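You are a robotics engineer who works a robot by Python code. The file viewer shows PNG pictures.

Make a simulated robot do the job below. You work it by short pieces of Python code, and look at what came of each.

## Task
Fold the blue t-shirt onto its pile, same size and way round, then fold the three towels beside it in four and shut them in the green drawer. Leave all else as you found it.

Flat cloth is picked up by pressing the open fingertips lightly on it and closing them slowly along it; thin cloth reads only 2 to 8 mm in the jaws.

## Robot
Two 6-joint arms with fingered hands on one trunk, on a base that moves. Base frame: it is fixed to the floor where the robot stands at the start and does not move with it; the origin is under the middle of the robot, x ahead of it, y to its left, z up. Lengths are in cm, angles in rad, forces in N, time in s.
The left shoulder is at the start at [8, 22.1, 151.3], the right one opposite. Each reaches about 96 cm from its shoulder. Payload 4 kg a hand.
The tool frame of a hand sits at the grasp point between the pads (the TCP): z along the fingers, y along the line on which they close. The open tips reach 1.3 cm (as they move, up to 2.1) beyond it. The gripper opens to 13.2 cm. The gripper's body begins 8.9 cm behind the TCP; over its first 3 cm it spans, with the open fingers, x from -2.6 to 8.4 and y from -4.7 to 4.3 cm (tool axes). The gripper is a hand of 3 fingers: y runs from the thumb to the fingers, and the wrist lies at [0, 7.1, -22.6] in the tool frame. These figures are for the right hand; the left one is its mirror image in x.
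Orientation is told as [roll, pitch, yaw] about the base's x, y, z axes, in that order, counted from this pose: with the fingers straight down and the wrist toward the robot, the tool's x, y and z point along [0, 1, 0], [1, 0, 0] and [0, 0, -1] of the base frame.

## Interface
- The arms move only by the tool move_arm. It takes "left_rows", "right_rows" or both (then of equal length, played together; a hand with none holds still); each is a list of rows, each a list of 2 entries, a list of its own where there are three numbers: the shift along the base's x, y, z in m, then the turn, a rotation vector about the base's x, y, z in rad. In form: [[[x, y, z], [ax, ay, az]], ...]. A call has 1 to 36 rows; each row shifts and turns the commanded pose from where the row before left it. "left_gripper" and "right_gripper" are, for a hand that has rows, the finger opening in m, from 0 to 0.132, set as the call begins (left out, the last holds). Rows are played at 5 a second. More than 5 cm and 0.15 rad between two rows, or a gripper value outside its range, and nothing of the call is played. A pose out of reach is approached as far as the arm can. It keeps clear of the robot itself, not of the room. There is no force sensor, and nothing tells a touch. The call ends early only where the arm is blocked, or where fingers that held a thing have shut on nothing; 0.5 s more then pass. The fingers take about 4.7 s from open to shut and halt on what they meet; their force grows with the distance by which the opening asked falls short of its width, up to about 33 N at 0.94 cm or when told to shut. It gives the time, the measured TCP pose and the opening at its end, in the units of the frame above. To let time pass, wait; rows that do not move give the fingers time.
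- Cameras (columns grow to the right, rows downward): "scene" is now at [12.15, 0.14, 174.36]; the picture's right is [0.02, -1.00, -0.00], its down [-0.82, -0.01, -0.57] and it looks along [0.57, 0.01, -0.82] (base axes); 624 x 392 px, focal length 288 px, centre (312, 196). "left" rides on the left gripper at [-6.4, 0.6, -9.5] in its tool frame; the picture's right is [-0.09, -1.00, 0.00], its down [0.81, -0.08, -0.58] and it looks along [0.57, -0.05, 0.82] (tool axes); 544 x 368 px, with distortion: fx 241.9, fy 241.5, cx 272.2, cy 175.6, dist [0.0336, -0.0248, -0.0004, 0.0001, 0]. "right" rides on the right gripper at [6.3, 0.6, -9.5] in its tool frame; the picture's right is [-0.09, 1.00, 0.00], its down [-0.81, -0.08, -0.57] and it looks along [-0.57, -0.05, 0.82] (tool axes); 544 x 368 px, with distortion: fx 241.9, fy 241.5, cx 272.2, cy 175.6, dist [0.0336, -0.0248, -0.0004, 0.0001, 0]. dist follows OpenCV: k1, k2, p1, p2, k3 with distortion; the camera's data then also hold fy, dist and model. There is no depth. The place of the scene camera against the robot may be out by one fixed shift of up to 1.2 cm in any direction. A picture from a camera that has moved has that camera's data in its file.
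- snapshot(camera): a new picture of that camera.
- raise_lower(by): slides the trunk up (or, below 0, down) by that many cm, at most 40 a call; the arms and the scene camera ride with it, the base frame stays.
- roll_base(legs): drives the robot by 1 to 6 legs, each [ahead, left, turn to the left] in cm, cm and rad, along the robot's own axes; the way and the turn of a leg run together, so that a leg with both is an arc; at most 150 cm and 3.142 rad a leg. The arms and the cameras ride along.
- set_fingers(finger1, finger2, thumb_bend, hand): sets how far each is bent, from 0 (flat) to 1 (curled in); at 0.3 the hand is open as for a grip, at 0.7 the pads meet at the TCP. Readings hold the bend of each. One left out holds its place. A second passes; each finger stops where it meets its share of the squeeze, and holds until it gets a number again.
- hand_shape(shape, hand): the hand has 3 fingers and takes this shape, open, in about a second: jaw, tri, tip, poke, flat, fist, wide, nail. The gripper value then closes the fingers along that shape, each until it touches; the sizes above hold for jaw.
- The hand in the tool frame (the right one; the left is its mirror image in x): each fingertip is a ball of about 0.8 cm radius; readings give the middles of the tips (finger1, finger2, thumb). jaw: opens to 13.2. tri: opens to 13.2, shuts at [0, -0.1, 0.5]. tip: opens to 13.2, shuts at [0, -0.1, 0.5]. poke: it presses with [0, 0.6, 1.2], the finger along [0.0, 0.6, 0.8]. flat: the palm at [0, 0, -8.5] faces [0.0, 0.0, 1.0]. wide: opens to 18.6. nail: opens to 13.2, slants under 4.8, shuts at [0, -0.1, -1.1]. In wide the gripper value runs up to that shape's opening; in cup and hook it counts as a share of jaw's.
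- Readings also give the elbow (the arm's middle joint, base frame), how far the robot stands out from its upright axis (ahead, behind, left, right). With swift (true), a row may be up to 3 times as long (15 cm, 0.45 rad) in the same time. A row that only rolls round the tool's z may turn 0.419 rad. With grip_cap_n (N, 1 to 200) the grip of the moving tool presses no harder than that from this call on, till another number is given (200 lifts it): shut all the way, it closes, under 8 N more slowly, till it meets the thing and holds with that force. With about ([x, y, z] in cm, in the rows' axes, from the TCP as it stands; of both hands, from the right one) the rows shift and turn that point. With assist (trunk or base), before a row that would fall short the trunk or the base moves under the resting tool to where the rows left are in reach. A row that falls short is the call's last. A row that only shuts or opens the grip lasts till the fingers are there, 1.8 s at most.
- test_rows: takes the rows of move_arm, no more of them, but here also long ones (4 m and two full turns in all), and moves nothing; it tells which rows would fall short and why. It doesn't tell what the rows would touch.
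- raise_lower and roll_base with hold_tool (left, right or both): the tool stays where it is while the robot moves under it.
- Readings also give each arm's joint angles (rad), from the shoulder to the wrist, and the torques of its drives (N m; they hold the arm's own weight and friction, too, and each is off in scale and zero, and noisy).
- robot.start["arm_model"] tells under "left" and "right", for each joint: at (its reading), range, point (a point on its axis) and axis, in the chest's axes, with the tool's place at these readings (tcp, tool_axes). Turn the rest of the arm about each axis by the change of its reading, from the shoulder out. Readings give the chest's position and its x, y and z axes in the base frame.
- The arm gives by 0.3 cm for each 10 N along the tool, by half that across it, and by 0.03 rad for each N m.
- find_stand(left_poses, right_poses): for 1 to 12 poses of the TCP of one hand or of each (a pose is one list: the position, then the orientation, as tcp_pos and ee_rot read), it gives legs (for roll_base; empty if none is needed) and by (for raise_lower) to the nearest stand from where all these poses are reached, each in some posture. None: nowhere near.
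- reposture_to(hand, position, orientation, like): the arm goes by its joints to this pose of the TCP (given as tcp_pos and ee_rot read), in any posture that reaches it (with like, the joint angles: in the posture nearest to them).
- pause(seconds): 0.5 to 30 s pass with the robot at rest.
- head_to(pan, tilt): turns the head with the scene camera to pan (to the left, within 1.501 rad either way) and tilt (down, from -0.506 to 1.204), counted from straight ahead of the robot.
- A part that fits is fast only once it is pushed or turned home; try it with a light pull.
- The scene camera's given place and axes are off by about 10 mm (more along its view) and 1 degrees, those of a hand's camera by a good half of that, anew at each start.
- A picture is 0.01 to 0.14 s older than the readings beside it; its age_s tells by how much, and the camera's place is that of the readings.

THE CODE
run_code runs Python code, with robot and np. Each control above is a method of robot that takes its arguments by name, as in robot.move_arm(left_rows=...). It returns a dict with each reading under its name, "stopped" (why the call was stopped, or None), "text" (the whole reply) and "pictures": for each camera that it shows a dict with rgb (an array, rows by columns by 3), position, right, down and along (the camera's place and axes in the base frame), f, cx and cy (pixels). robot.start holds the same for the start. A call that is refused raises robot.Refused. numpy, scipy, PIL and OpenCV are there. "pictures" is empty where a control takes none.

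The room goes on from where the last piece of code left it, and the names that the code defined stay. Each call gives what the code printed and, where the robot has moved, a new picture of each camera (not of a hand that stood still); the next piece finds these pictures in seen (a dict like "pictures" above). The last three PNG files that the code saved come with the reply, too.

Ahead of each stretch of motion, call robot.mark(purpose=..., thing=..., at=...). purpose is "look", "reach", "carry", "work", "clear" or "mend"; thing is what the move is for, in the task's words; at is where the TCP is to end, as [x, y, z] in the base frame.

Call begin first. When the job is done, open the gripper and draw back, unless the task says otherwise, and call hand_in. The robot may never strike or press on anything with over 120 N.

Request:
begin()

```text
The code runs in /workdir/runs/start0.
time: 0.0
left_tcp_pos: [39.62, 12.86, 79.96]
left_ee_rot: [-0.004, -0.005, 0.007]
left_width: 13.2
left_shape: jaw
left_bend: [0.3, 0.3, 0.3]
left_fingertips: [[-1.22, 7.37, 0.46], [1.3, 7.33, 0.43], [0.03, -7.53, 0.41]]
left_joint angles: [-0.234, 0.087, 0.0, 1.25, 0.171, -2.007, 0.258]
left_joint torques: [0.55, 9.87, -0.09, 5.6, 0.12, -0.5, 0.06]
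left_elbow: [14.8, 20.5, 114.3]
right_tcp_pos: [45.05, -19.51, 80.03]
right_ee_rot: [-0.002, 0.002, 0.002]
right_width: 13.2
right_shape: jaw
right_bend: [0.3, 0.3, 0.3]
right_fingertips: [[1.24, 7.36, 0.52], [-1.21, 7.38, 0.47], [0.03, -7.53, 0.43]]
right_joint angles: [-0.059, 0.227, 0.0, 1.07, 0.04, -1.993, 0.061]
right_joint torques: [-0.51, 12.19, 0.7, 5.49, -0.14, -0.61, 0.24]
right_elbow: [20.1, -21.4, 115.6]
trunk travel left (down, up): [-76.6, 7.4]
robot x, y, heading: [-0.23, -0.11, 0.002]
stands out: [58.0, 29.0, 31.0, 30.0]
chest position: [0.32, -0.02, 151.31]
chest axes: [[1.0, 0.0, -0.0021], [0.0, 1.0, 0.0001], [0.0021, -0.0001, 1.0]]
head pan, tilt: [0.017, 0.958]
at 0 s; pictures: scene, right, left
```

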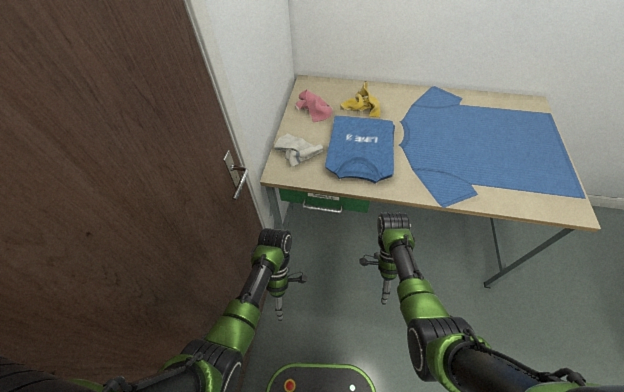

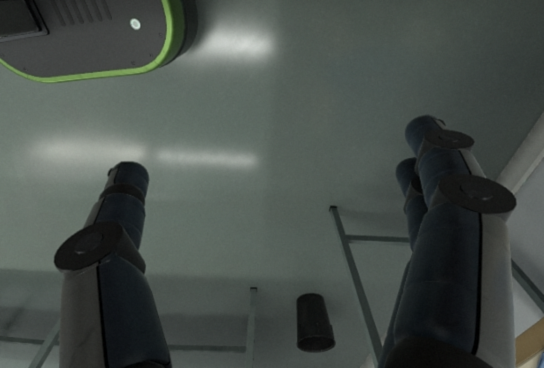

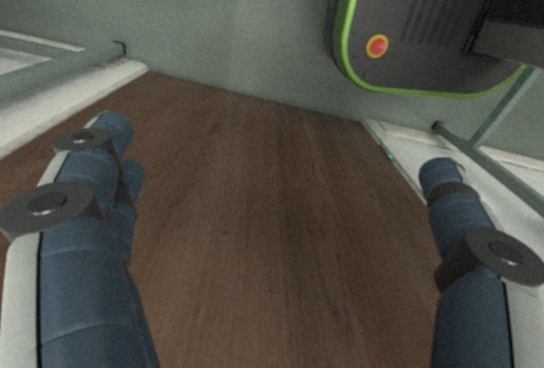

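```python
from PIL import Image
import cv2, json
s=robot.start
print(s.keys())
p=s['pictures']['scene']
print({k:v for k,v in p.items() if k!='rgb'})
im=Image.fromarray(p['rgb'])
im.crop((240,50,624,300)).resize((1536,1000),Image.LANCZOS).save('a.png')
im.crop((255,70,425,230)).resize((1360,1280),Image.LANCZOS).save('b.png')
print(s['arm_model'])
print([m for m in dir(robot) if not m.startswith('_')])
```

```text
dict_keys(['stopped', 'text', 'time', 'left_tcp_pos', 'left_ee_rot', 'left_width', 'left_shape', 'left_bend', 'left_fingertips', 'left_joint angles', 'left_joint torques', 'left_elbow', 'right_tcp_pos', 'right_ee_rot', 'right_width', 'right_shape', 'right_bend', 'right_fingertips', 'right_joint angles', 'right_joint torques', 'right_elbow', 'trunk travel left (down, up)', 'robot x, y, heading', 'stands out', 'chest position', 'chest axes', 'head pan, tilt', 'pictures', 'arm_model'])
{'position': array([1.2150e+01, 1.4000e-01, 1.7436e+02]), 'right': array([ 1.790e-02, -9.998e-01, -2.000e-04]), 'down': array([-0.8197, -0.0146, -0.5727]), 'along': array([ 0.5726,  0.0104, -0.8198]), 'f': 288.5, 'cx': 312.0, 'cy': 196.0, 'age_s': 0.09}
{'left': {'at': [-0.233, 0.08657, 0.0, 1.25, 0.17052, -2.00695, 0.25761], 'range': [[-1.8675, 1.8675], [-1.15192, 2.16421], [0.0, 0.0], [0.03491, 2.56563], [-2.86234, 2.86234], [-2.00713, 2.00713], [-3.00197, 3.00197]], 'point': [[7.65, 22.1, 10.39], [7.68, 22.1, 0.03], [8.65, 21.88, -11.18], [14.59, 20.48, -36.99], [24.1, 18.22, -43.2], [46.13, 12.99, -48.55], [41.68, 12.95, -53.95]], 'axis': [[-0.0021, 0.0001, 1.0], [-0.2309, -0.973, -0.0004], [0.0, 0.0, 0.0], [-0.2309, -0.973, -0.0004], [-0.9469, 0.2247, 0.23], [-0.1896, -0.9679, 0.1648], [0.6354, 0.007, 0.7722]], 'slides': [False, False, False, False, False, False, False], 'tcp':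 [39.27, 12.88, -71.17], 'tool_axes': [[-0.0074, 1.0, -0.003], [0.9999, 0.0074, 0.0096], [0.0096, -0.0029, -0.9999]]}, 'right': {'at': [-0.05969, 0.22654, 0.0, 1.06954, 0.03962, -1.99247, 0.06126], 'range': [[-1.8675, 1.8675], [-1.15192, 2.16421], [0.0, 0.0], [0.03491, 2.56563], [-2.86234, 2.86234], [-2.00713, 2.00713], [-3.00197, 3.00197]], 'point': [[7.65, -22.06, 10.39], [7.68, -22.06, 0.03], [10.22, -21.91, -10.92], [19.85, -21.34, -35.63], [29.35, -20.78, -42.23], [51.71, -19.44, -48.49], [47.23, -19.46, -53.87]], 'axis': [[0.0021, -0.0001, -1.0], [0.0597, -0.9982, 0.0003], [0.0, 0.0, 0.0], [0.0597, -0.9982, 0.0003], [0.9614, 0.0574, -0.2692], [0.049, -0.9981, -0.0379], [-0.6405, -0.0023, -0.7679]], 'slides': [False, False, False, False, False, False, False], 'tcp': [44.71, -19.49, -71.07], 'tool_axes': [[-0.0019, 1.0, -0.0014], [1.0, 0.0019, 0.0029], [0.0029, -0.0014, -1.0]]}}
['Refused', 'start']
at 0 s; pictures: a.png, b.png
```

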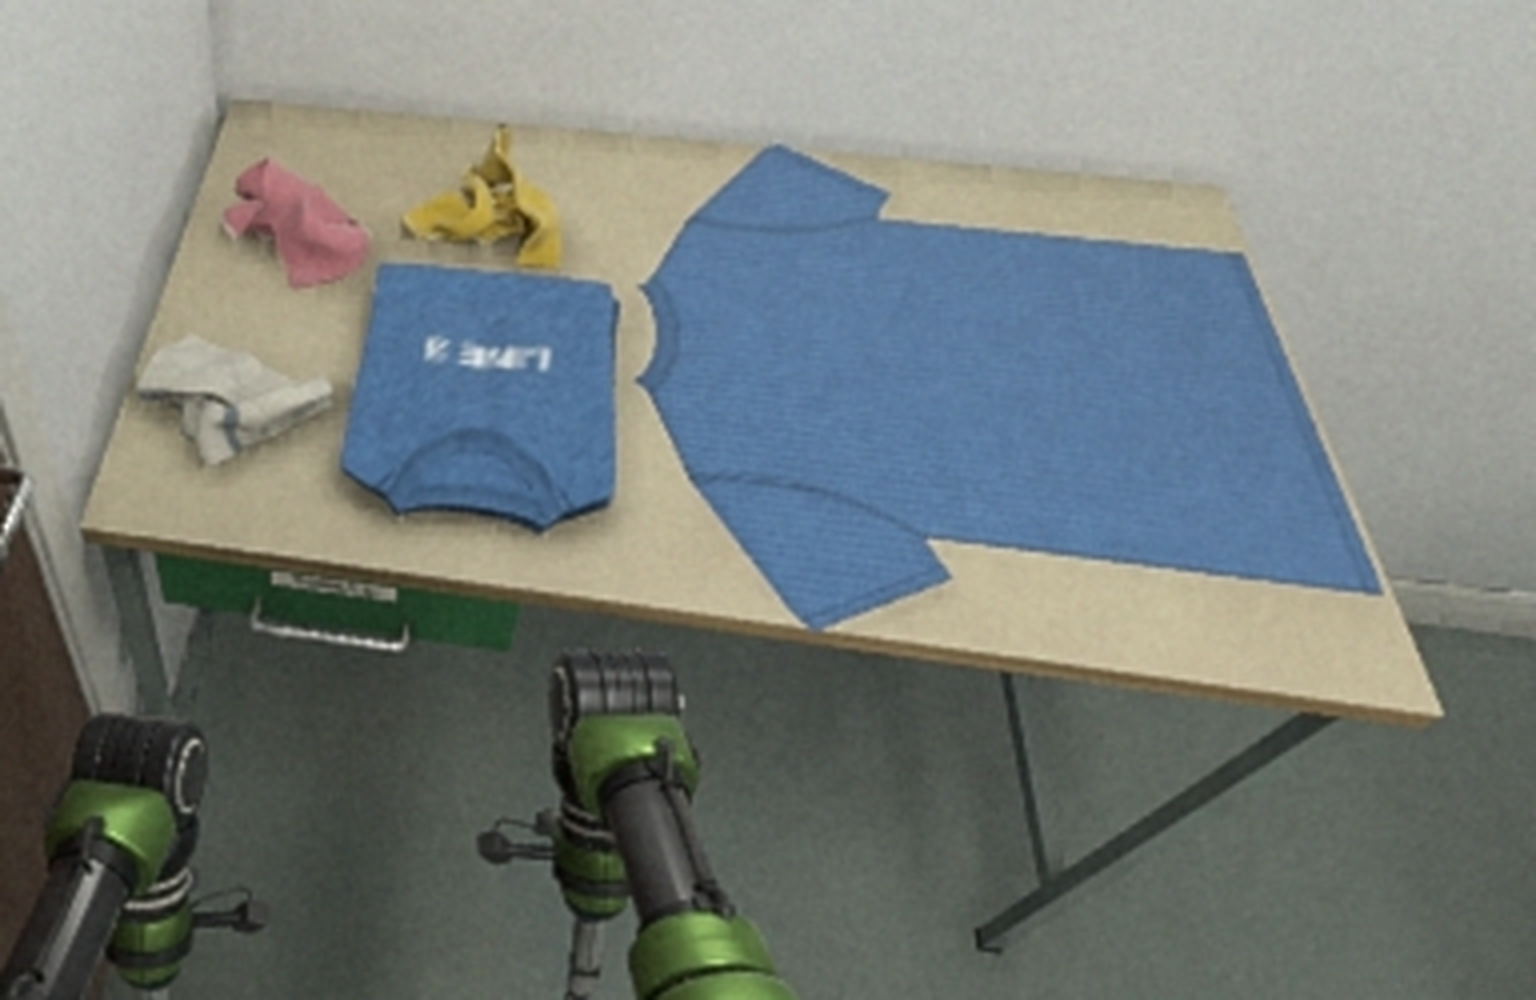

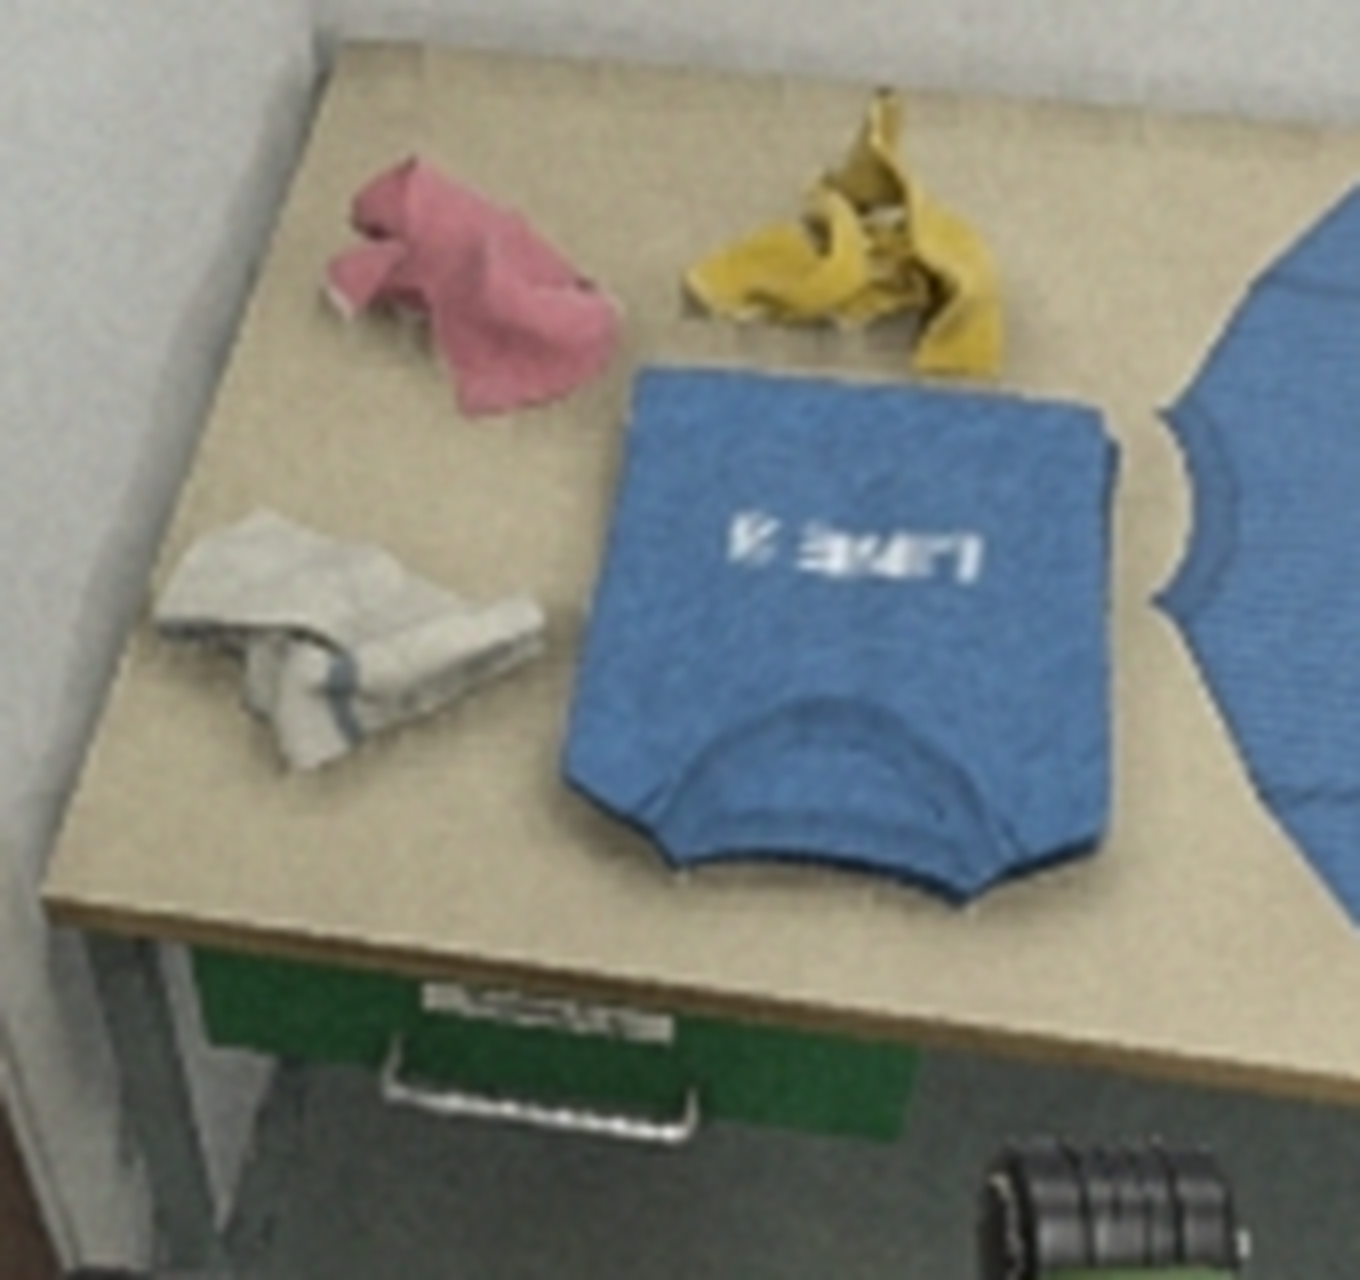

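```python
import numpy as np, cv2
from PIL import Image, ImageDraw
from scipy.spatial.transform import Rotation as Rot
np.set_printoptions(precision=2,suppress=True,linewidth=160)
def snap(cam,n=1):
    ps=[robot.snapshot(camera=cam)['pictures'][cam] for i in range(n)]
    p=dict(ps[-1]); p['rgb']=np.clip(np.mean([q['rgb'].astype(float) for q in ps],0)+.5,0,255).astype(np.uint8); return p
def Kd(p):
    K=np.array([[p['f'],0,p['cx']],[0,p.get('fy',p['f']),p['cy']],[0,0,1.]]); d=np.array(p.get('dist',[0,0,0,0,0]),float); return K,d
def Rc(p): return np.array([p['right'],p['down'],p['along']],float).T
def ray(p,u,v):
    K,d=Kd(p); n=cv2.undistortPoints(np.array([[[u,v]]],float),K,d)[0,0]
    r=Rc(p)@np.array([n[0],n[1],1]); return r/np.linalg.norm(r)
def hit(p,u,v,z):
    r=ray(p,u,v); o=np.array(p['position'],float); return o+r*(z-o[2])/r[2]
def proj(p,P):
    P=np.array(P,float).reshape(-1,3); K,d=Kd(p)
    c=(P-np.array(p['position']))@Rc(p)
    z=np.where(c[:,2]>1e-3,c[:,2],np.nan); x=c[:,0]/z; y=c[:,1]/z; r2=x*x+y*y
    r2c=np.minimum(r2,2.2)
    k=1+d[0]*r2c+d[1]*r2c**2
    xd=x*k+2*d[2]*x*y+d[3]*(r2+2*x*x); yd=y*k+d[2]*(r2+2*y*y)+2*d[3]*x*y
    return np.stack([K[0,0]*xd+K[0,2],K[1,1]*yd+K[1,2]],1)
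def tri(*obs):
    A=np.zeros((3,3));b=np.zeros(3);L=[]
    for p,u,v in obs:
        r=ray(p,u,v);o=np.array(p['position']);M=np.eye(3)-np.outer(r,r);A+=M;b+=M@o;L.append((M,o))
    X=np.linalg.solve(A,b); return X,[round(float(np.linalg.norm(M@(X-o))),2) for M,o in L]
def zoom(p,box,s,name,grid=10):
    im=Image.fromarray(p['rgb']).crop(box); im=im.resize((im.width*s,im.height*s),Image.BICUBIC); d=ImageDraw.Draw(im)
    if grid:
        for u in range((box[0]//grid+1)*grid,box[2],grid):
            d.line([((u-box[0]+.5)*s,0),((u-box[0]+.5)*s,8)],fill=(255,255,0)); d.text(((u-box[0])*s-6,9),str(u),fill=(255,255,0))
        for v in range((box[1]//grid+1)*grid,box[3],grid):
            d.line([(0,(v-box[1]+.5)*s),(8,(v-box[1]+.5)*s)],fill=(255,255,0)); d.text((10,(v-box[1])*s-4),str(v),fill=(255,255,0))
    im.save(name)
r=robot.snapshot(camera='scene'); print(r.keys(), r['text'][:300])
S0=snap('scene',8)
zoom(S0,(240,50,624,300),4,'a.png',20)
for z in (70,75,80,85,90):
    print(z,[hit(S0,240+u/4,50+v/4,z)[:2] for u,v in [(82,525),(232,100),(1225,187),(1442,714)]])
print(hit(S0,240+985/4,50+945/4,0))
```

```text
dict_keys(['stopped', 'text', 'taken', 'pictures']) taken
70 [array([92.86, 25.17]), array([177.  ,  11.85]), array([ 157.75, -133.27]), array([  70.93, -116.79])]
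75 [array([88.99, 23.97]), array([169.1 ,  11.29]), array([ 150.78, -126.88]), array([  68.11, -111.19])]
80 [array([85.12, 22.77]), array([161.2 ,  10.73]), array([ 143.8 , -120.49]), array([  65.29, -105.58])]
85 [array([81.26, 21.58]), array([153.3 ,  10.17]), array([ 136.83, -114.1 ]), array([ 62.48, -99.98])]
90 [array([77.39, 20.38]), array([145.4 ,   9.61]), array([ 129.85, -107.71]), array([ 59.66, -94.38])]
[  69.22 -104.23    0.  ]
at 0 s; pictures: a.png
```

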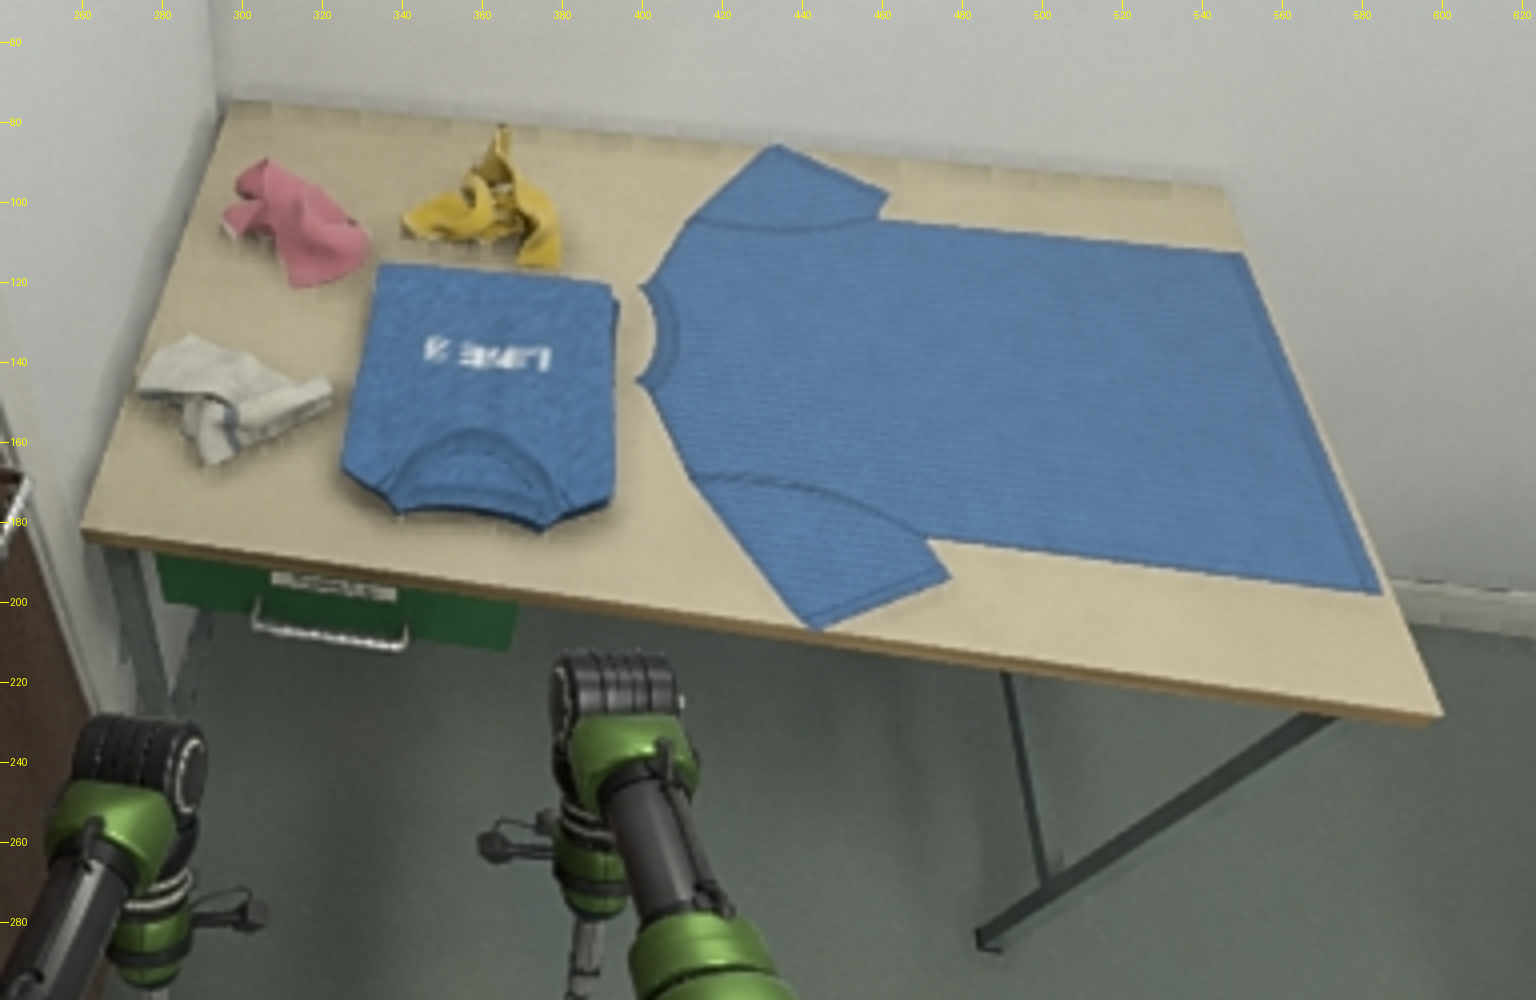

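```python
ZT=76.0
c=[hit(S0,240+u/4-.5,50+v/4-.5,ZT) for u,v in [(82,525),(232,100),(1225,187),(1442,714)]]
print(np.array(c))
e=c[0]-c[3]; TH=np.arctan2(e[1],e[0])-np.pi/2; print(TH,np.linalg.norm(e), [np.arctan2(*(c[1]-c[0])[1::-1]),np.arctan2(*(c[2]-c[3])[1::-1])])
TO=np.array([c[0][0],c[0][1],0])
def RT(): return Rot.from_euler('z',TH).as_matrix()
def W(P): return np.array(P,float)@RT().T+TO      # table -> base
def T(P): return (np.array(P,float)-TO)@RT()       # base -> table
def ortho(p,X0,X1,Y0,Y1,z,s=10,name=None,grid=10,marks=None):
    # picture: up = +X, left = +Y
    xs=X1-(np.arange(int((X1-X0)*s))+.5)/s; ys=Y1-(np.arange(int((Y1-Y0)*s))+.5)/s
    XX,YY=np.meshgrid(xs,ys,indexing='ij'); P=W(np.stack([XX.ravel(),YY.ravel(),np.full(XX.size,z)],1))
    uv=np.nan_to_num(proj(p,P),nan=-10).reshape(*XX.shape,2).astype(np.float32)
    o=cv2.remap(p['rgb'],uv[...,0],uv[...,1],cv2.INTER_CUBIC)
    if name:
        im=Image.fromarray(o); d=ImageDraw.Draw(im,'RGBA')
        for X in np.arange(np.ceil(X0/grid)*grid,X1,grid):
            d.line([(0,(X1-X)*s),(im.width,(X1-X)*s)],fill=(255,255,255,70)); d.text((2,(X1-X)*s-11),'%g'%X,fill=(255,0,0))
        for Y in np.arange(np.ceil(Y0/grid)*grid,Y1,grid):
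            d.line([((Y1-Y)*s,0),((Y1-Y)*s,im.height)],fill=(255,255,255,70)); d.text(((Y1-Y)*s+2,2),'%g'%Y,fill=(255,0,0))
        for m in (marks or []):
            u,v=(Y1-m[1])*s,(X1-m[0])*s; d.ellipse([u-4,v-4,u+4,v+4],outline=(255,0,0,255))
        im.save(name)
    return o
ortho(S0,-10,90,-145,10,ZT,10,'a.png')
print(T([0,0,0]))
```

```text
[[  88.48   23.98   76.  ]
 [ 168.02   11.5    76.  ]
 [ 149.82 -125.53   76.  ]
 [  67.76 -109.99   76.  ]]
-0.15344583680182544 135.57047703579357 [np.float64(-0.15573278840657834), np.float64(-0.1870747707987626)]
[-83.78 -37.23   0.  ]
at 0 s; pictures: a.png
```

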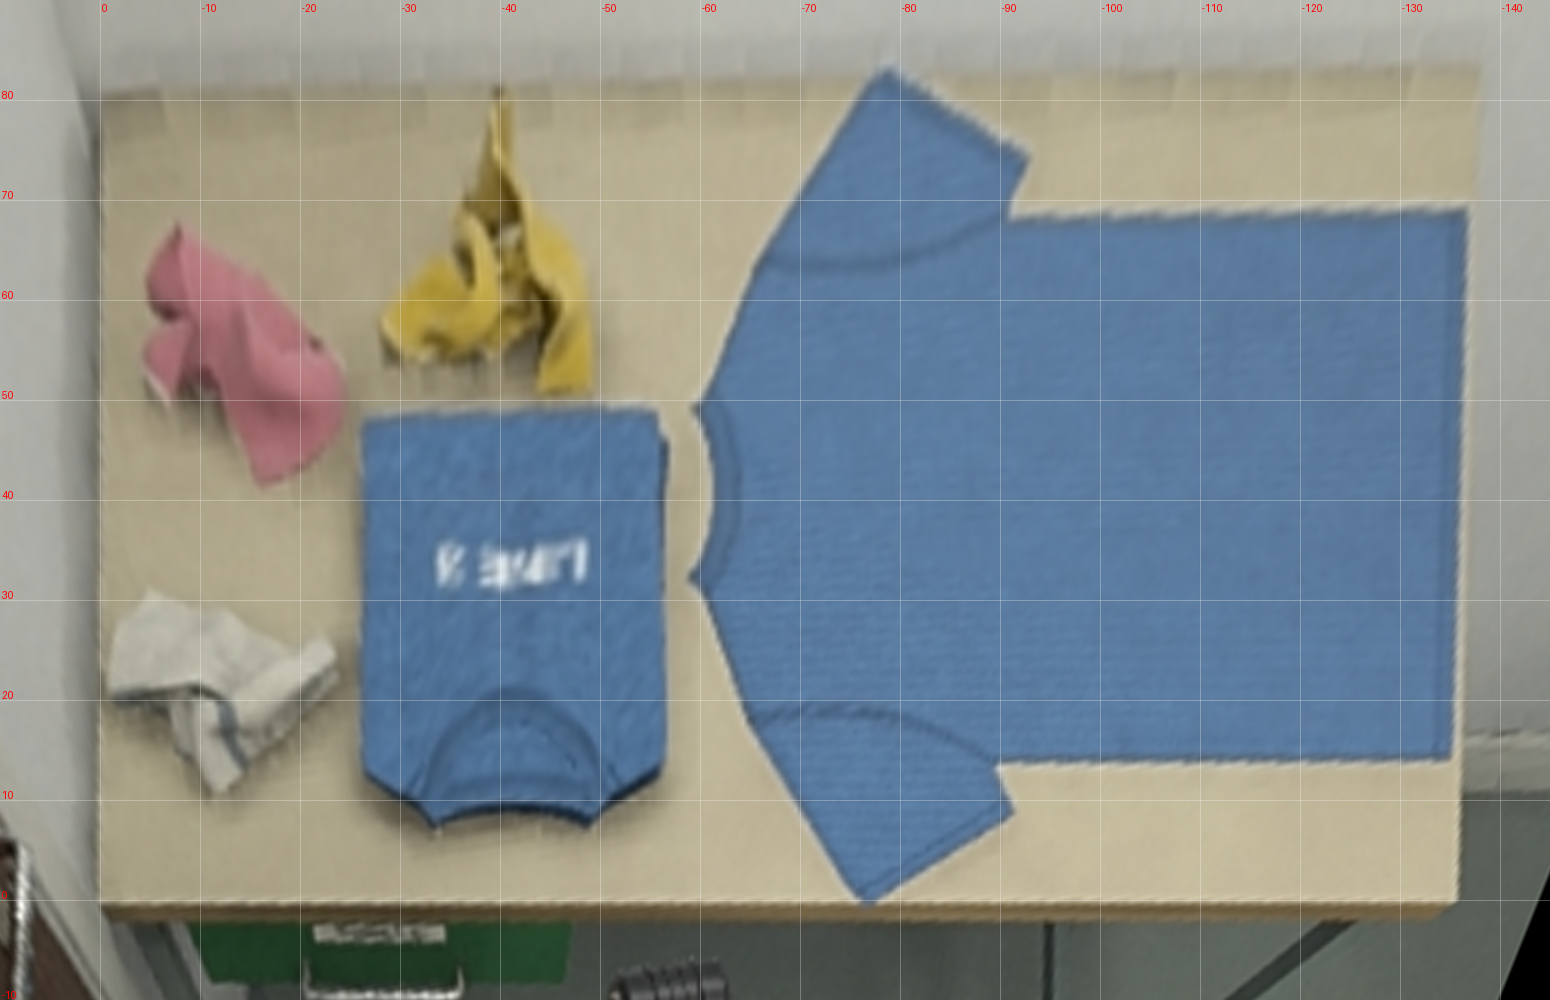

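```python
AM=robot.start['arm_model']
R0=np.array([[0,1,0],[1,0,0],[0,0,-1.]]).T
def rpy2R(e): return Rot.from_euler('xyz',e).as_matrix()@R0
def R2rpy(R): return Rot.from_matrix(R@R0.T).as_euler('xyz')
def rod(a,t):
    Kx=np.array([[0,-a[2],a[1]],[a[2],0,-a[0]],[-a[1],a[0],0]]); return np.eye(3)+np.sin(t)*Kx+(1-np.cos(t))*Kx@Kx
JI=[0,1,3,4,5,6]
MD={h:dict(at=np.array(AM[h]['at'])[JI],rng=np.array(AM[h]['range'])[JI],pt=np.array(AM[h]['point'])[JI],ax=np.array([np.array(AM[h]['axis'][i])/np.linalg.norm(AM[h]['axis'][i]) for i in JI]),tcp=np.array(AM[h]['tcp']),R=Rot.from_matrix(np.array(AM[h]['tool_axes']).T).as_matrix()) for h in ('left','right')}
def fk(h,q):
    m=MD[h];R=np.eye(3);t=np.zeros(3);pts=[];axs=[]
    for i in range(6):
        pts.append(R@m['pt'][i]+t);axs.append(R@m['ax'][i])
        Ri=rod(m['ax'][i],q[i]-m['at'][i]); t=t+R@(m['pt'][i]-Ri@m['pt'][i]); R=R@Ri
    return R@m['tcp']+t,R@m['R'],np.array(pts),np.array(axs)
def ik(h,p,R,q0,lim=True,it=40):
    q=np.array(q0,float);m=MD[h]
    for k in range(it):
        pp,RR,pts,axs=fk(h,q); e=np.r_[p-pp,25*Rot.from_matrix(R@RR.T).as_rotvec()]
        if np.linalg.norm(e)<.02: break
        J=np.vstack([np.cross(axs,pp-pts).T,25*axs.T]); dq=J.T@np.linalg.solve(J@J.T+1.0*np.eye(6),e)
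        dq*=min(1,.4/np.abs(dq).max()); q=q+dq
        if lim:q=np.clip(q,m['rng'][:,0],m['rng'][:,1])
    return q,np.linalg.norm(e)
for h in MD:
    m=MD[h]; p,R,pts,axs=fk(h,m['at']); print(h,'wrist in tool',(pts[4]-p)@R,'roll axis in tool',axs[5]@R, np.linalg.norm(pts[2]-pts[1]),np.linalg.norm(pts[4]-pts[2]))
    print(R-rpy2R(robot.start[h+'_ee_rot']))
# reach map: right hand, chest at height H, tcp at 77
for H in (151,135,120):
  for yaw,pit in ((0,0),(0,-.4),(0,-.7),(1.57,0),(-1.57,0),(2.6,0)):
    out=[]
    for x in range(20,105,5):
        best=None
        for q0 in (MD['right']['at'],[0,.5,1,.8*np.sign(yaw),-1.3,yaw],[0,.5,1,-.8*np.sign(yaw),-1.3,-yaw]):
            q,e=ik('right',np.array([x,-22,77-H]),rpy2R([0,pit,yaw]),q0)
            if e<.1: best=q;break
        out.append('%3d'%x if best is not None else '  .')
    print(H,yaw,pit,''.join(out))
```

```text
left wrist in tool [ -0.01   7.08 -22.55] roll axis in tool [ 0.    0.64 -0.77] 37.69420247199827 34.41664277642432
[[-0. -0.  0.]
 [ 0.  0.  0.]
 [ 0.  0.  0.]]
right wrist in tool [  0.01   7.07 -22.56] roll axis in tool [-0.   -0.64  0.77] 37.68637552219635 34.41001598372195
[[ 0. -0.  0.]
 [ 0. -0.  0.]
 [ 0.  0.  0.]]
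151 0 0  20 25 30 35 40 45 50  .  .  .  .  .  .  .  .  .  .
151 0 -0.4  20 25 30 35 40 45 50 55 60  .  .  .  .  .  .  .  .
151 0 -0.7  20 25 30 35 40 45 50 55 60 65  .  .  .  .  .  .  .
151 1.57 0  20 25 30 35 40 45 50 55  .  .  .  .  .  .  .  .  .
151 -1.57 0  20 25 30 35 40 45 50 55  .  .  .  .  .  .  .  .  .
151 2.6 0  20 25 30 35 40 45 50 55 60  .  .  .  .  .  .  .  .
135 0 0   .  .  .  .  .  .  .  .  .  .  .  .  .  .  .  .  .
135 0 -0.4  20 25 30  .  .  .  .  . 60 65 70  .  .  .  .  .  .
135 0 -0.7  20 25 30 35 40 45 50 55 60 65 70 75  .  .  .  .  .
135 1.57 0  20 25 30 35 40 45 50 55 60 65 70  .  .  .  .  .  .
135 -1.57 0  20 25 30 35 40 45 50 55 60 65 70  .  .  .  .  .  .
135 2.6 0  20 25 30 35 40 45 50 55 60 65 70 75  .  .  .  .  .
120 0 0   .  .  .  .  .  .  .  .  .  .  .  .  .  .  .  .  .
120 0 -0.4   .  .  .  .  .  .  .  .  .  .  .  .  .  .  .  .  .
120 0 -0.7   .  .  .  .  .  .  .  .  .  . 70 75 80 85  .  .  .
120 1.57 0   .  .  .  .  .  .  .  . 60 65 70 75  .  .  .  .  .
120 -1.57 0   .  .  .  .  .  .  .  . 60 65 70 75  .  .  .  .  .
120 2.6 0   .  .  . 35 40 45 50 55 60 65 70 75 80  .  .  .  .
at 0 s; pictures: none, as the robot has not moved
```

```python
L0=snap('left',4);Rr0=snap('right',4)
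print(tri((L0,377,46),(S0,289,385)), tri((Rr0,135,23),(S0,352,387)))
a=np.hstack([L0['rgb'][:184,272:],Rr0['rgb'][:184,:272]]); a=(255*(a/255.)**.6).astype(np.uint8)
Image.fromarray(a).resize((544*3,184*3),Image.BICUBIC).save('a.png')
Image.fromarray((255*(Rr0['rgb']/255.)**.7).astype(np.uint8)).resize((544*2,368*2),Image.BICUBIC).save('b.png')
zoom(S0,(0,200,624,392),2,'c.png',20)
```

```text
(array([16.38, 10.87, 27.8 ]), [0.85, 0.85]) (array([ 16.35, -15.14,  29.34]), [1.42, 1.42])
at 0 s; pictures: a.png, b.png, c.png
```

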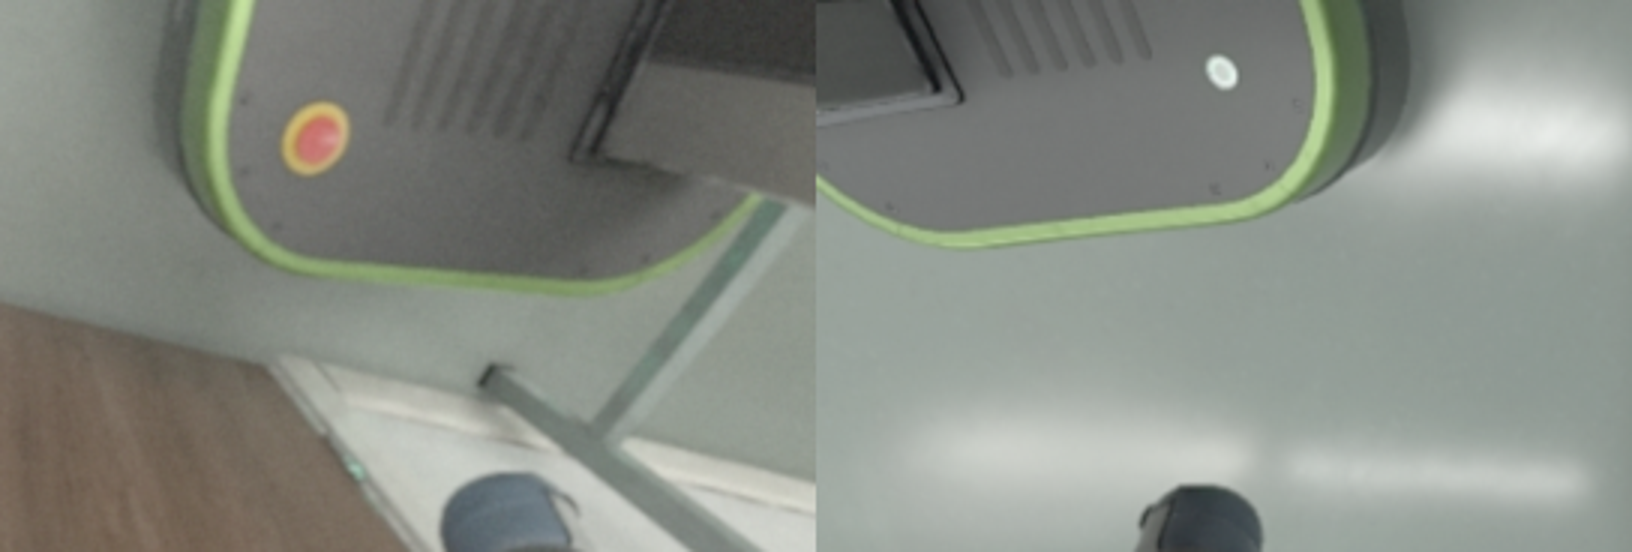

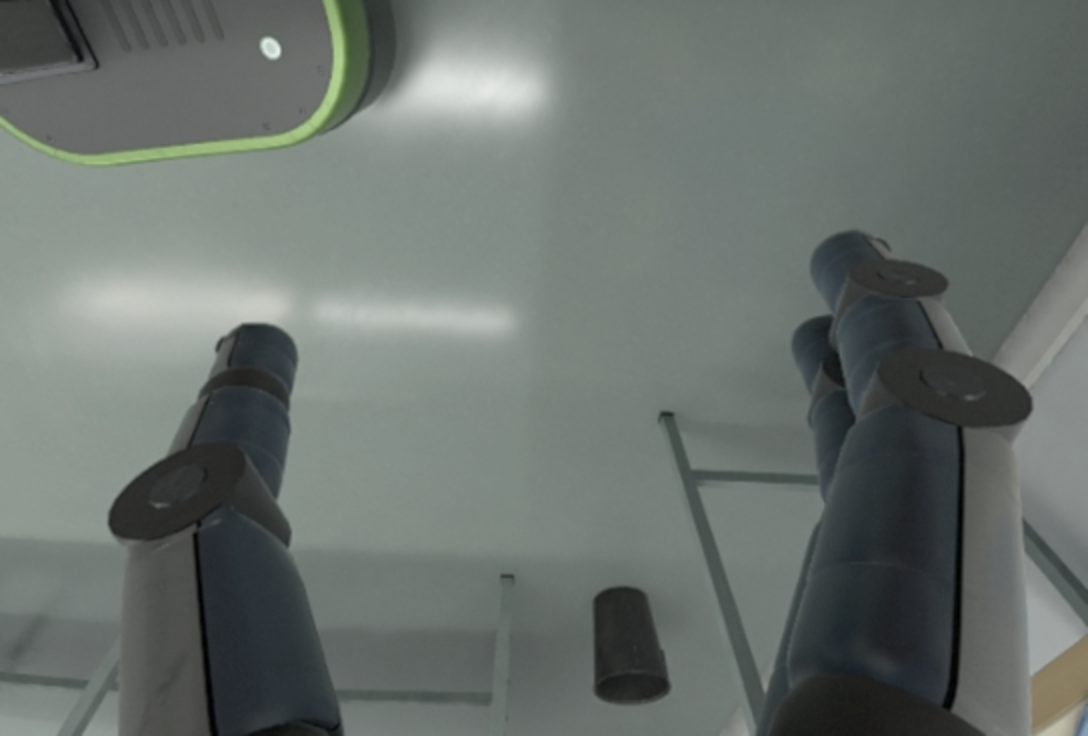

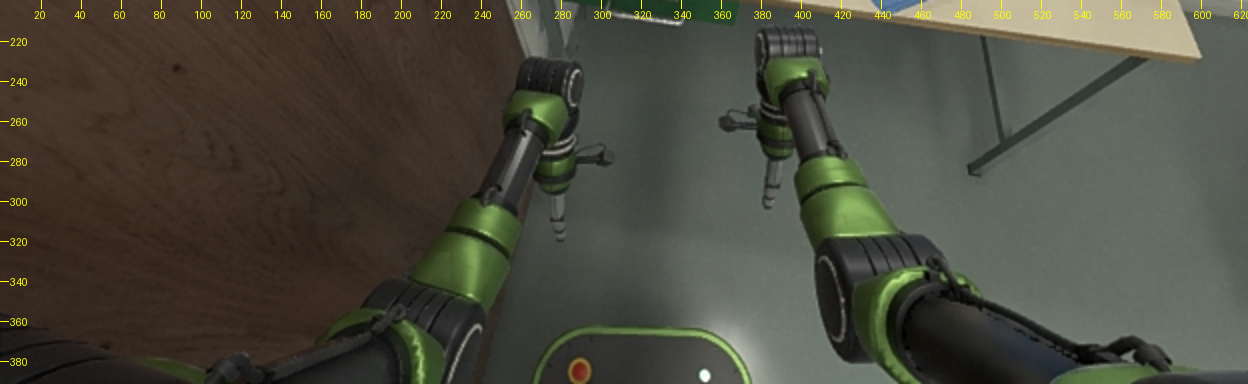

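```python
print('column foot L',hit(L0,272+590/3,160/3,28),'R',hit(Rr0,(945-816)/3,95/3,28))
print('base front',hit(S0,320,363,28),hit(L0,272+180/3,130/3,28))
print('front right leg foot',T(hit(Rr0,333,206,0)),T(hit(S0,486,286,0)), tri((Rr0,333,206),(S0,486,286)))
print('front left leg foot',T(hit(L0,125,50,0)))
print('table corner', tri((Rr0,515,338),(S0,600,228)))
# reach with tilt, wide hands
def reach(h,x,y,z,H,e):
    for q0 in (MD[h]['at'],[0,1.2,.5,0,-1.3,0],[0,.5,1,.8,-1.3,1.5],[0,.5,1,-.8,-1.3,-1.5],[0,.5,1,-.8,-1.3,1.5],[0,.5,1,.8,-1.3,-1.5]):
        q,er=ik(h,np.array([x,y,z-H]),rpy2R(e),q0)
        if er<.1: return q
for H in (145,135,125,115,108):
  for pit in (-.5,-.7,-.9,-1.1):
    print(H,pit,''.join('%4d'%x if reach('right',x,-28,77,H,[0,pit,0]) is not None else '   .' for x in range(20,105,5)))
```

```text
column foot L [-4.67 11.09 28.  ] R [ -4.84 -13.24  28.  ]
base front [24.69 -3.14 28.  ] [26.58 12.13 28.  ]
front right leg foot [  -1.71 -122.73    0.  ] [   0.69 -129.53    0.  ] (array([  73.54, -113.6 ,  -16.84]), [1.32, 1.32])
front left leg foot [-0.69 -0.63  0.  ]
table corner (array([ 81.15, -94.21,  71.99]), [20.74, 20.74])
145 -0.5   20  25  30  35  40  45  50  55  60  65   .   .   .   .   .   .   .
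145 -0.7   20  25  30  35  40  45  50  55  60  65  70   .   .   .   .   .   .
145 -0.9   20  25  30  35  40  45  50  55  60  65  70   .   .   .   .   .   .
145 -1.1   20  25  30  35  40  45  50  55  60  65  70   .   .   .   .   .   .
135 -0.5   20  25  30  35  40  45  50  55  60  65  70  75   .   .   .   .   .
135 -0.7   20  25  30  35  40  45  50  55  60  65  70  75   .   .   .   .   .
135 -0.9   20  25  30  35  40  45  50  55  60  65  70  75  80   .   .   .   .
135 -1.1    .  25  30  35  40  45  50  55  60  65  70  75  80   .   .   .   .
125 -0.5    .   .   .   .   .   .   .   .   .   .  70  75   .   .   .   .   .
125 -0.7    .  25  30  35  40   .   .  55  60  65  70  75  80   .   .   .   .
125 -0.9   20  25  30  35  40  45  50  55  60  65  70  75  80  85   .   .   .
125 -1.1    .  25  30  35  40  45  50  55  60  65  70  75  80  85   .   .   .
115 -0.5    .   .   .   .   .   .   .   .   .   .   .   .  80   .   .   .   .
115 -0.7    .   .   .   .   .   .   .   .   .   .   .  75  80  85   .   .   .
115 -0.9    .   .   .   .   .   .   .   .   .  65  70  75  80  85  90   .   .
115 -1.1    .   .   .   .   .  45  50  55  60  65  70  75  80  85  90   .   .
108 -0.5    .   .   .   .   .   .   .   .   .   .   .   .   .   .   .   .   .
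108 -0.7    .   .   .   .   .   .   .   .   .   .   .   .   .  85   .   .   .
108 -0.9    .   .   .   .   .   .   .   .   .   .   .  75  80  85  90   .   .
108 -1.1    .   .   .   .   .   .   .  55  60  65  70  75  80  85  90  95   .
at 0 s; pictures: none, as the robot has not moved
```

```python
ST=dict(robot.start)
HS=('left','right')
def upd(r):
    global ST
    if 'left_tcp_pos' in r: ST=r
    if r.get('stopped'): print('STOPPED:',r['stopped'])
    return r
def Rz(a): return Rot.from_euler('z',a).as_matrix()
def Ry(a): return Rot.from_euler('y',a).as_matrix()
def Rx(a): return Rot.from_euler('x',a).as_matrix()
def ori(yaw,tilt=0,az=0):
    # table frame; fingers lean by tilt toward azimuth az (0 = away from the robot)
    return Rz(az)@Ry(-tilt)@Rz(-az)@Rz(yaw)@R0
def pose(h): return T(ST[h+'_tcp_pos']), RT().T@rpy2R(ST[h+'_ee_rot'])
def base():
    x,y,a=ST['robot x, y, heading']; p=T([x,y,0]); return np.array([p[0],p[1],a-TH])
def tips(h):
    p,R=pose(h); return p+np.array(ST[h+'_fingertips'])@R.T
def show():
    for h in HS:
        p,R=pose(h); print(h,p,'rpy',R2rpy(R),'w',ST[h+'_width'],'q',np.array(ST[h+'_joint angles'])[JI])
    print('base',base(),'H',ST['chest position'][2],'t',ST['time'])
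def slerp(Ra,Rb,t): return Rot.from_rotvec(t*Rot.from_matrix(Rb@Ra.T).as_rotvec()).as_matrix()@Ra
def ang(Ra,Rb): return np.linalg.norm(Rot.from_matrix(Rb@Ra.T).as_rotvec())
def plan(ways,v=4.0,w=.13,start=None):
    # ways: hand -> list of (pos,R) of equal length; gives hand -> dense poses (first = start)
    out={h:[start[h] if start and h in start else pose(h)] for h in ways}
    K=len(next(iter(ways.values())))
    for k in range(K):
        vk=v[k] if hasattr(v,'__len__') else v
        tg={h:(np.array(ways[h][k][0],float),out[h][-1][1] if ways[h][k][1] is None else ways[h][k][1]) for h in ways}
        n=int(max(1,np.ceil(max(max(np.linalg.norm(tg[h][0]-out[h][-1][0])/vk,ang(out[h][-1][1],tg[h][1])/w) for h in ways)-1e-6)))
        for h in ways:
            p0,Ra=out[h][-1]
            for i in range(1,n+1): out[h].append((p0+(tg[h][0]-p0)*i/n,slerp(Ra,tg[h][1],i/n)))
    return out
def rows(ps):
    return [[(RT()@(b[0]-a[0])/100).tolist(),(RT()@Rot.from_matrix(b[1]@a[1].T).as_rotvec()).tolist()] for a,b in zip(ps[:-1],ps[1:])]
CMD={}
def play(P,grip=None,**kw):
    R_={h:rows(P[h]) for h in P}; n=len(next(iter(R_.values())))
    for i in range(0,n,36):
        a={h+'_rows':R_[h][i:i+36] for h in P}
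        if grip and i==0:
            for h in grip: a[h+'_gripper']=grip[h]/100
        r=upd(robot.move_arm(**a,**kw))
        if r['stopped']: break
    for h in P: CMD[h]=P[h][-1]
    return r
def test(P):
    r=robot.test_rows(**{h+'_rows':rows(P[h])[:36] for h in P}); print(r['text'])
def chk(P,b=None,H=None,q0=None,verbose=True):
    # own IK along a dense path, for base b (table frame) and chest height H
    b=base() if b is None else b; H=ST['chest position'][2] if H is None else H; res={}
    for h in P:
        q=np.array(ST[h+'_joint angles'])[JI] if q0 is None else np.array(q0[h]); worst=0;mm=9;dq=0;bad=[];ez=999
        for i,(p,R) in enumerate(P[h]):
            pc=Rz(-b[2])@(p-np.array([b[0],b[1],H]))-np.array([.5,0,0]); qn,e=ik(h,pc,Rz(-b[2])@R,q,it=100 if i==0 else 40)
            if i: dq=max(dq,np.abs(qn-q).max())
            q=qn; worst=max(worst,e); mm=min(mm,np.min(np.r_[q-MD[h]['rng'][:,0],MD[h]['rng'][:,1]-q])); ez=min(ez,fk(h,q)[2][2][2]+H)
            if e>.15: bad.append(i)
        res[h]=(q,worst,mm,dq)
        if verbose: print(' ',h,'err %.2f margin %.2f maxstep %.2f elbow z %.0f'%(worst,mm,dq,ez),'bad',bad,'q end',q)
    return res
def leg(goal,frm=None):
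    b=base() if frm is None else frm; d=(Rz(-b[2])@np.r_[np.array(goal[:2])-b[:2],0])[:2]; t=goal[2]-b[2]
    if abs(t)>1e-4:
        V=np.array([[np.sin(t),-(1-np.cos(t))],[1-np.cos(t),np.sin(t)]])/t; d=np.linalg.solve(V,d)
    return [float(d[0]),float(d[1]),float(t)]
def mark(purpose,thing,at): robot.mark(purpose=purpose,thing=thing,at=[float(x) for x in W(at)])
def rel(b,p): return np.array([b[0],b[1],0])+Rz(b[2])@np.array(p,float)
show()
YL,YR=np.pi/2,-np.pi/2
def arc(p0,p1,hgt,n):
    t=np.linspace(0,np.pi,n+1); p0=np.array(p0,float);p1=np.array(p1,float)
    return [p0+(p1-p0)*(1-np.cos(a))/2+np.array([0,0,hgt*np.sin(a)]) for a in t]
qL=[0,.3,1.1,1,-1.3,-1.2];qR=[0,.3,1.1,1,-1.3,-1.2]
b=base()
P=plan({'left':[(rel(b,[32,20,94]),Rz(b[2])@ori(YL))],'right':[(rel(b,[38,-32,94]),Rz(b[2])@ori(YR))]})
res=chk(P); test(P); q1={h:res[h][0] for h in HS}
for bx,H,t1 in ((-22,151,.6),(-22,140,.5),(-18,140,.4),(-18,135,.3),(-18,145,.5)):
    F={'left':[(p,ori(YL,t1*i/16)) for i,p in enumerate(arc([3,-78,77],[51,-78,78],20,16))],'right':[(p,ori(YR,t1*i/16)) for i,p in enumerate(arc([16,-132,77],[37.5,-132,78],9,16))]}
    print(bx,H,t1); chk(F,[bx,-97,0],H,q1)
for bx,H,t0 in ((-10,128,.8),(-8,128,.7),(-13,122,.9),(-5,130,.6)):
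    F={'left':[(p,ori(YL,t0*(1-i/16))) for i,p in enumerate(arc([77,-80,77],[34,-80,78],18,16))],'right':[(p,ori(YR,t0*(1-i/16))) for i,p in enumerate(arc([67,-132,77],[44,-132,78],9,16))]}
    print('far',bx,H,t0); chk(F,[bx,-97,0],H,q1)
```

```text
left [-46.59 -18.46  79.96] rpy [-0.   -0.    0.16] w 13.2 q [-0.23  0.09  1.25  0.17 -2.01  0.26]
right [-36.28 -49.62  80.03] rpy [-0.    0.    0.16] w 13.2 q [-0.06  0.23  1.07  0.04 -1.99  0.06]
base [-83.99 -37.37   0.16] H 151.31 t 0.0
  left err 1.43 margin 0.00 maxstep 0.11 elbow z 114 bad [1, 2, 3, 4, 5, 6] q end [ 0.21 -0.37  2.1   0.71 -1.82  1.51]
  right err 4.29 margin 0.00 maxstep 0.10 elbow z 114 bad [1, 2, 3, 4, 5, 6, 7, 8, 9, 10, 11, 12, 13] q end [ 0.52 -0.1   1.87  0.68 -2.01  1.29]
left hand would fall short: row 1, 2, 3, 5 (row 1: joint 5 at its end (1 is at the shoulder); short by 0.8 cm and 0.052 rad; another posture of the arm reaches the last pose; with assist the robot looks for a place from which the rows are in reach)
right hand would fall short: row 1, 2, 3, 4, 5, 6, 7, 8, 9, 10, 11, 12, 13 (row 1: joint 5 at its end (1 is at the shoulder); short by 0.7 cm and 0.052 rad; the last pose is in reach with the trunk moved by 5.0 cm; with assist the robot looks for a place from which the rows are in reach)
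left fingertips at the last pose, as now bent (base frame): [[32.8, 27.4, 93.6], [30.4, 27.4, 93.6], [31.6, 12.5, 93.6]]
right fingertips at the last pose, as now bent (base frame): [[38.9, -39.4, 93.5], [36.5, -39.4, 93.5], [37.7, -24.5, 93.6]]
-22 151 0.6
  left err 3.81 margin 0.25 maxstep 0.49 elbow z 113 bad [15, 16] q end [ 0.07  0.55  0.43  1.07 -0.79  0.59]
  right err 0.01 margin 0.26 maxstep 0.14 elbow z 113 bad [] q end [ 0.48  0.32  0.74  0.99 -1.17  0.4 ]
-22 140 0.5
  left err 0.01 margin 0.06 maxstep 0.19 elbow z 102 bad [] q end [ 0.07  0.51  0.83  0.85 -1.09  1.  ]
  right err 0.29 margin 0.00 maxstep 0.07 elbow z 102 bad [3, 4] q end [ 0.46  0.2   1.29  0.84 -1.48  0.85]
-18 140 0.4
  left err 0.01 margin 0.02 maxstep 0.16 elbow z 102 bad [] q end [ 0.08  0.42  1.    0.79 -1.22  1.14]
  right err 2.20 margin 0.00 maxstep 0.06 elbow z 102 bad [1, 2, 3, 4, 5, 6, 7] q end [ 0.48  0.15  1.39  0.79 -1.58  0.94]
-18 135 0.3
  left err 4.55 margin 0.00 maxstep 0.16 elbow z 97 bad [4, 5, 6, 7, 8, 9] q end [ 0.07  0.46  1.12  0.73 -1.4   1.32]
  right err 6.70 margin 0.00 maxstep 0.06 elbow z 97 bad [0, 1, 2, 3, 4, 5, 6, 7, 8, 9, 10] q end [ 0.46  0.19  1.51  0.76 -1.75  1.12]
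-18 145 0.5
  left err 0.02 margin 0.17 maxstep 0.22 elbow z 107 bad [] q end [ 0.08  0.43  0.81  0.9  -1.03  0.9 ]
  right err 0.00 margin 0.06 maxstep 0.07 elbow z 107 bad [] q end [ 0.5   0.14  1.23  0.84 -1.42  0.73]
far -10 128 0.8
  left err 0.41 margin 0.00 maxstep 0.31 elbow z 90 bad [12, 13] q end [ 0.06 -0.02  2.    0.75 -1.91  1.8 ]
  right err 2.21 margin 0.00 maxstep 0.10 elbow z 94 bad [12, 13, 14, 15, 16] q end [ 0.41  0.34  1.53  0.73 -2.01  1.45]
far -8 128 0.7
  left err 1.40 margin 0.00 maxstep 0.19 elbow z 90 bad [10, 11, 12, 13] q end [ 0.06 -0.08  2.06  0.75 -1.92  1.8 ]
  right err 3.29 margin 0.00 maxstep 0.08 elbow z 93 bad [11, 12, 13, 14, 15, 16] q end [ 0.43  0.29  1.6   0.74 -2.01  1.46]
far -13 122 0.9
  left err 3.29 margin 0.00 maxstep 0.24 elbow z 85 bad [10, 11, 12, 13, 14, 15, 16] q end [ 0.05  0.11  2.03  0.8  -2.01  1.93]
  right err 4.48 margin 0.00 maxstep 0.10 elbow z 90 bad [11, 12, 13, 14, 15, 16] q end [ 0.39  0.46  1.53  0.78 -2.01  1.57]
far -5 130 0.6
  left err 1.18 margin 0.00 maxstep 0.17 elbow z 92 bad [10, 11, 12, 13] q end [ 0.06 -0.17  2.09  0.74 -1.88  1.75]
  right err 3.49 margin 0.00 maxstep 0.07 elbow z 94 bad [10, 11, 12, 13, 14, 15, 16] q end [ 0.46  0.21  1.66  0.73 -2.01  1.42]
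at 0 s; pictures: scene
```

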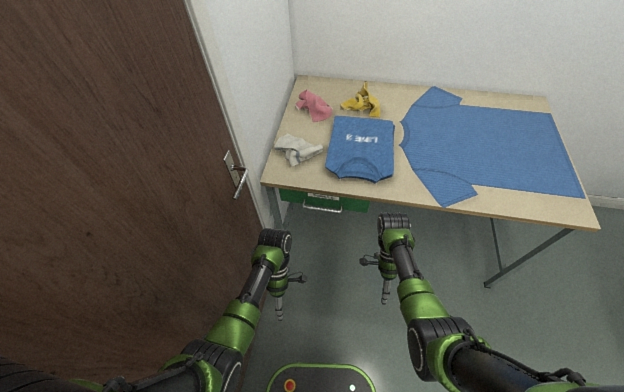

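```python
b=base()
pl,Rl=pose('left');pr,Rr=pose('right')
P=plan({'left':[(pl+[-1,0,4],Rz(b[2])@ori(.25,.25)),(rel(b,[30,16,93]),Rz(b[2])@ori(YL,.45))],'right':[(pr+[-1,-1,4],Rz(b[2])@ori(-.25,.25)),(rel(b,[38,-32,93]),Rz(b[2])@ori(YR,.45))]})
res=chk(P)
assert max(res[h][1] for h in HS)<.5
mark('reach','blue t-shirt',[3,-78,77])
for h in HS:
    upd(robot.hand_shape(shape='tip',hand=h)); print(ST[h+'_fingertips'],ST[h+'_width'],ST[h+'_bend'])
r=play(P,{'left':4,'right':4}); show()
for h in HS: print(ST[h+'_fingertips'],ST[h+'_width'],ST[h+'_bend'])
```

```text
left err 0.00 margin 0.00 maxstep 0.15 elbow z 114 bad [] q end [ 0.08 -0.71  2.18  0.79 -1.22  1.13]
  right err 0.00 margin 0.02 maxstep 0.18 elbow z 114 bad [] q end [ 0.71 -0.32  1.96  0.81 -1.79  0.82]
[[-1.22, 7.37, 0.46], [1.3, 7.33, 0.43], [0.03, -7.53, 0.41]] 13.2 [0.3, 0.3, 0.3]
[[1.24, 7.36, 0.52], [-1.21, 7.38, 0.47], [0.03, -7.53, 0.43]] 13.2 [0.3, 0.3, 0.3]
left [-56.89 -16.87  93.  ] rpy [-0.44 -0.01  1.72] w 3.89 q [ 0.08 -0.71  2.19  0.79 -1.22  1.14]
right [-41.58 -63.04  93.07] rpy [ 0.45  0.   -1.41] w 4.08 q [ 0.7  -0.32  1.97  0.81 -1.79  0.82]
base [-83.99 -37.37   0.16] H 151.31 t 5.3
[[-1.26, 2.82, 0.46], [1.17, 2.83, 0.51], [0.0, -2.93, 0.4]] 3.89 [0.58, 0.58, 0.58]
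[[1.23, 2.84, 0.48], [-1.2, 2.72, 0.49], [0.08, -2.88, 0.44]] 4.08 [0.58, 0.58, 0.58]
at 5 s; pictures: scene, right, left
```

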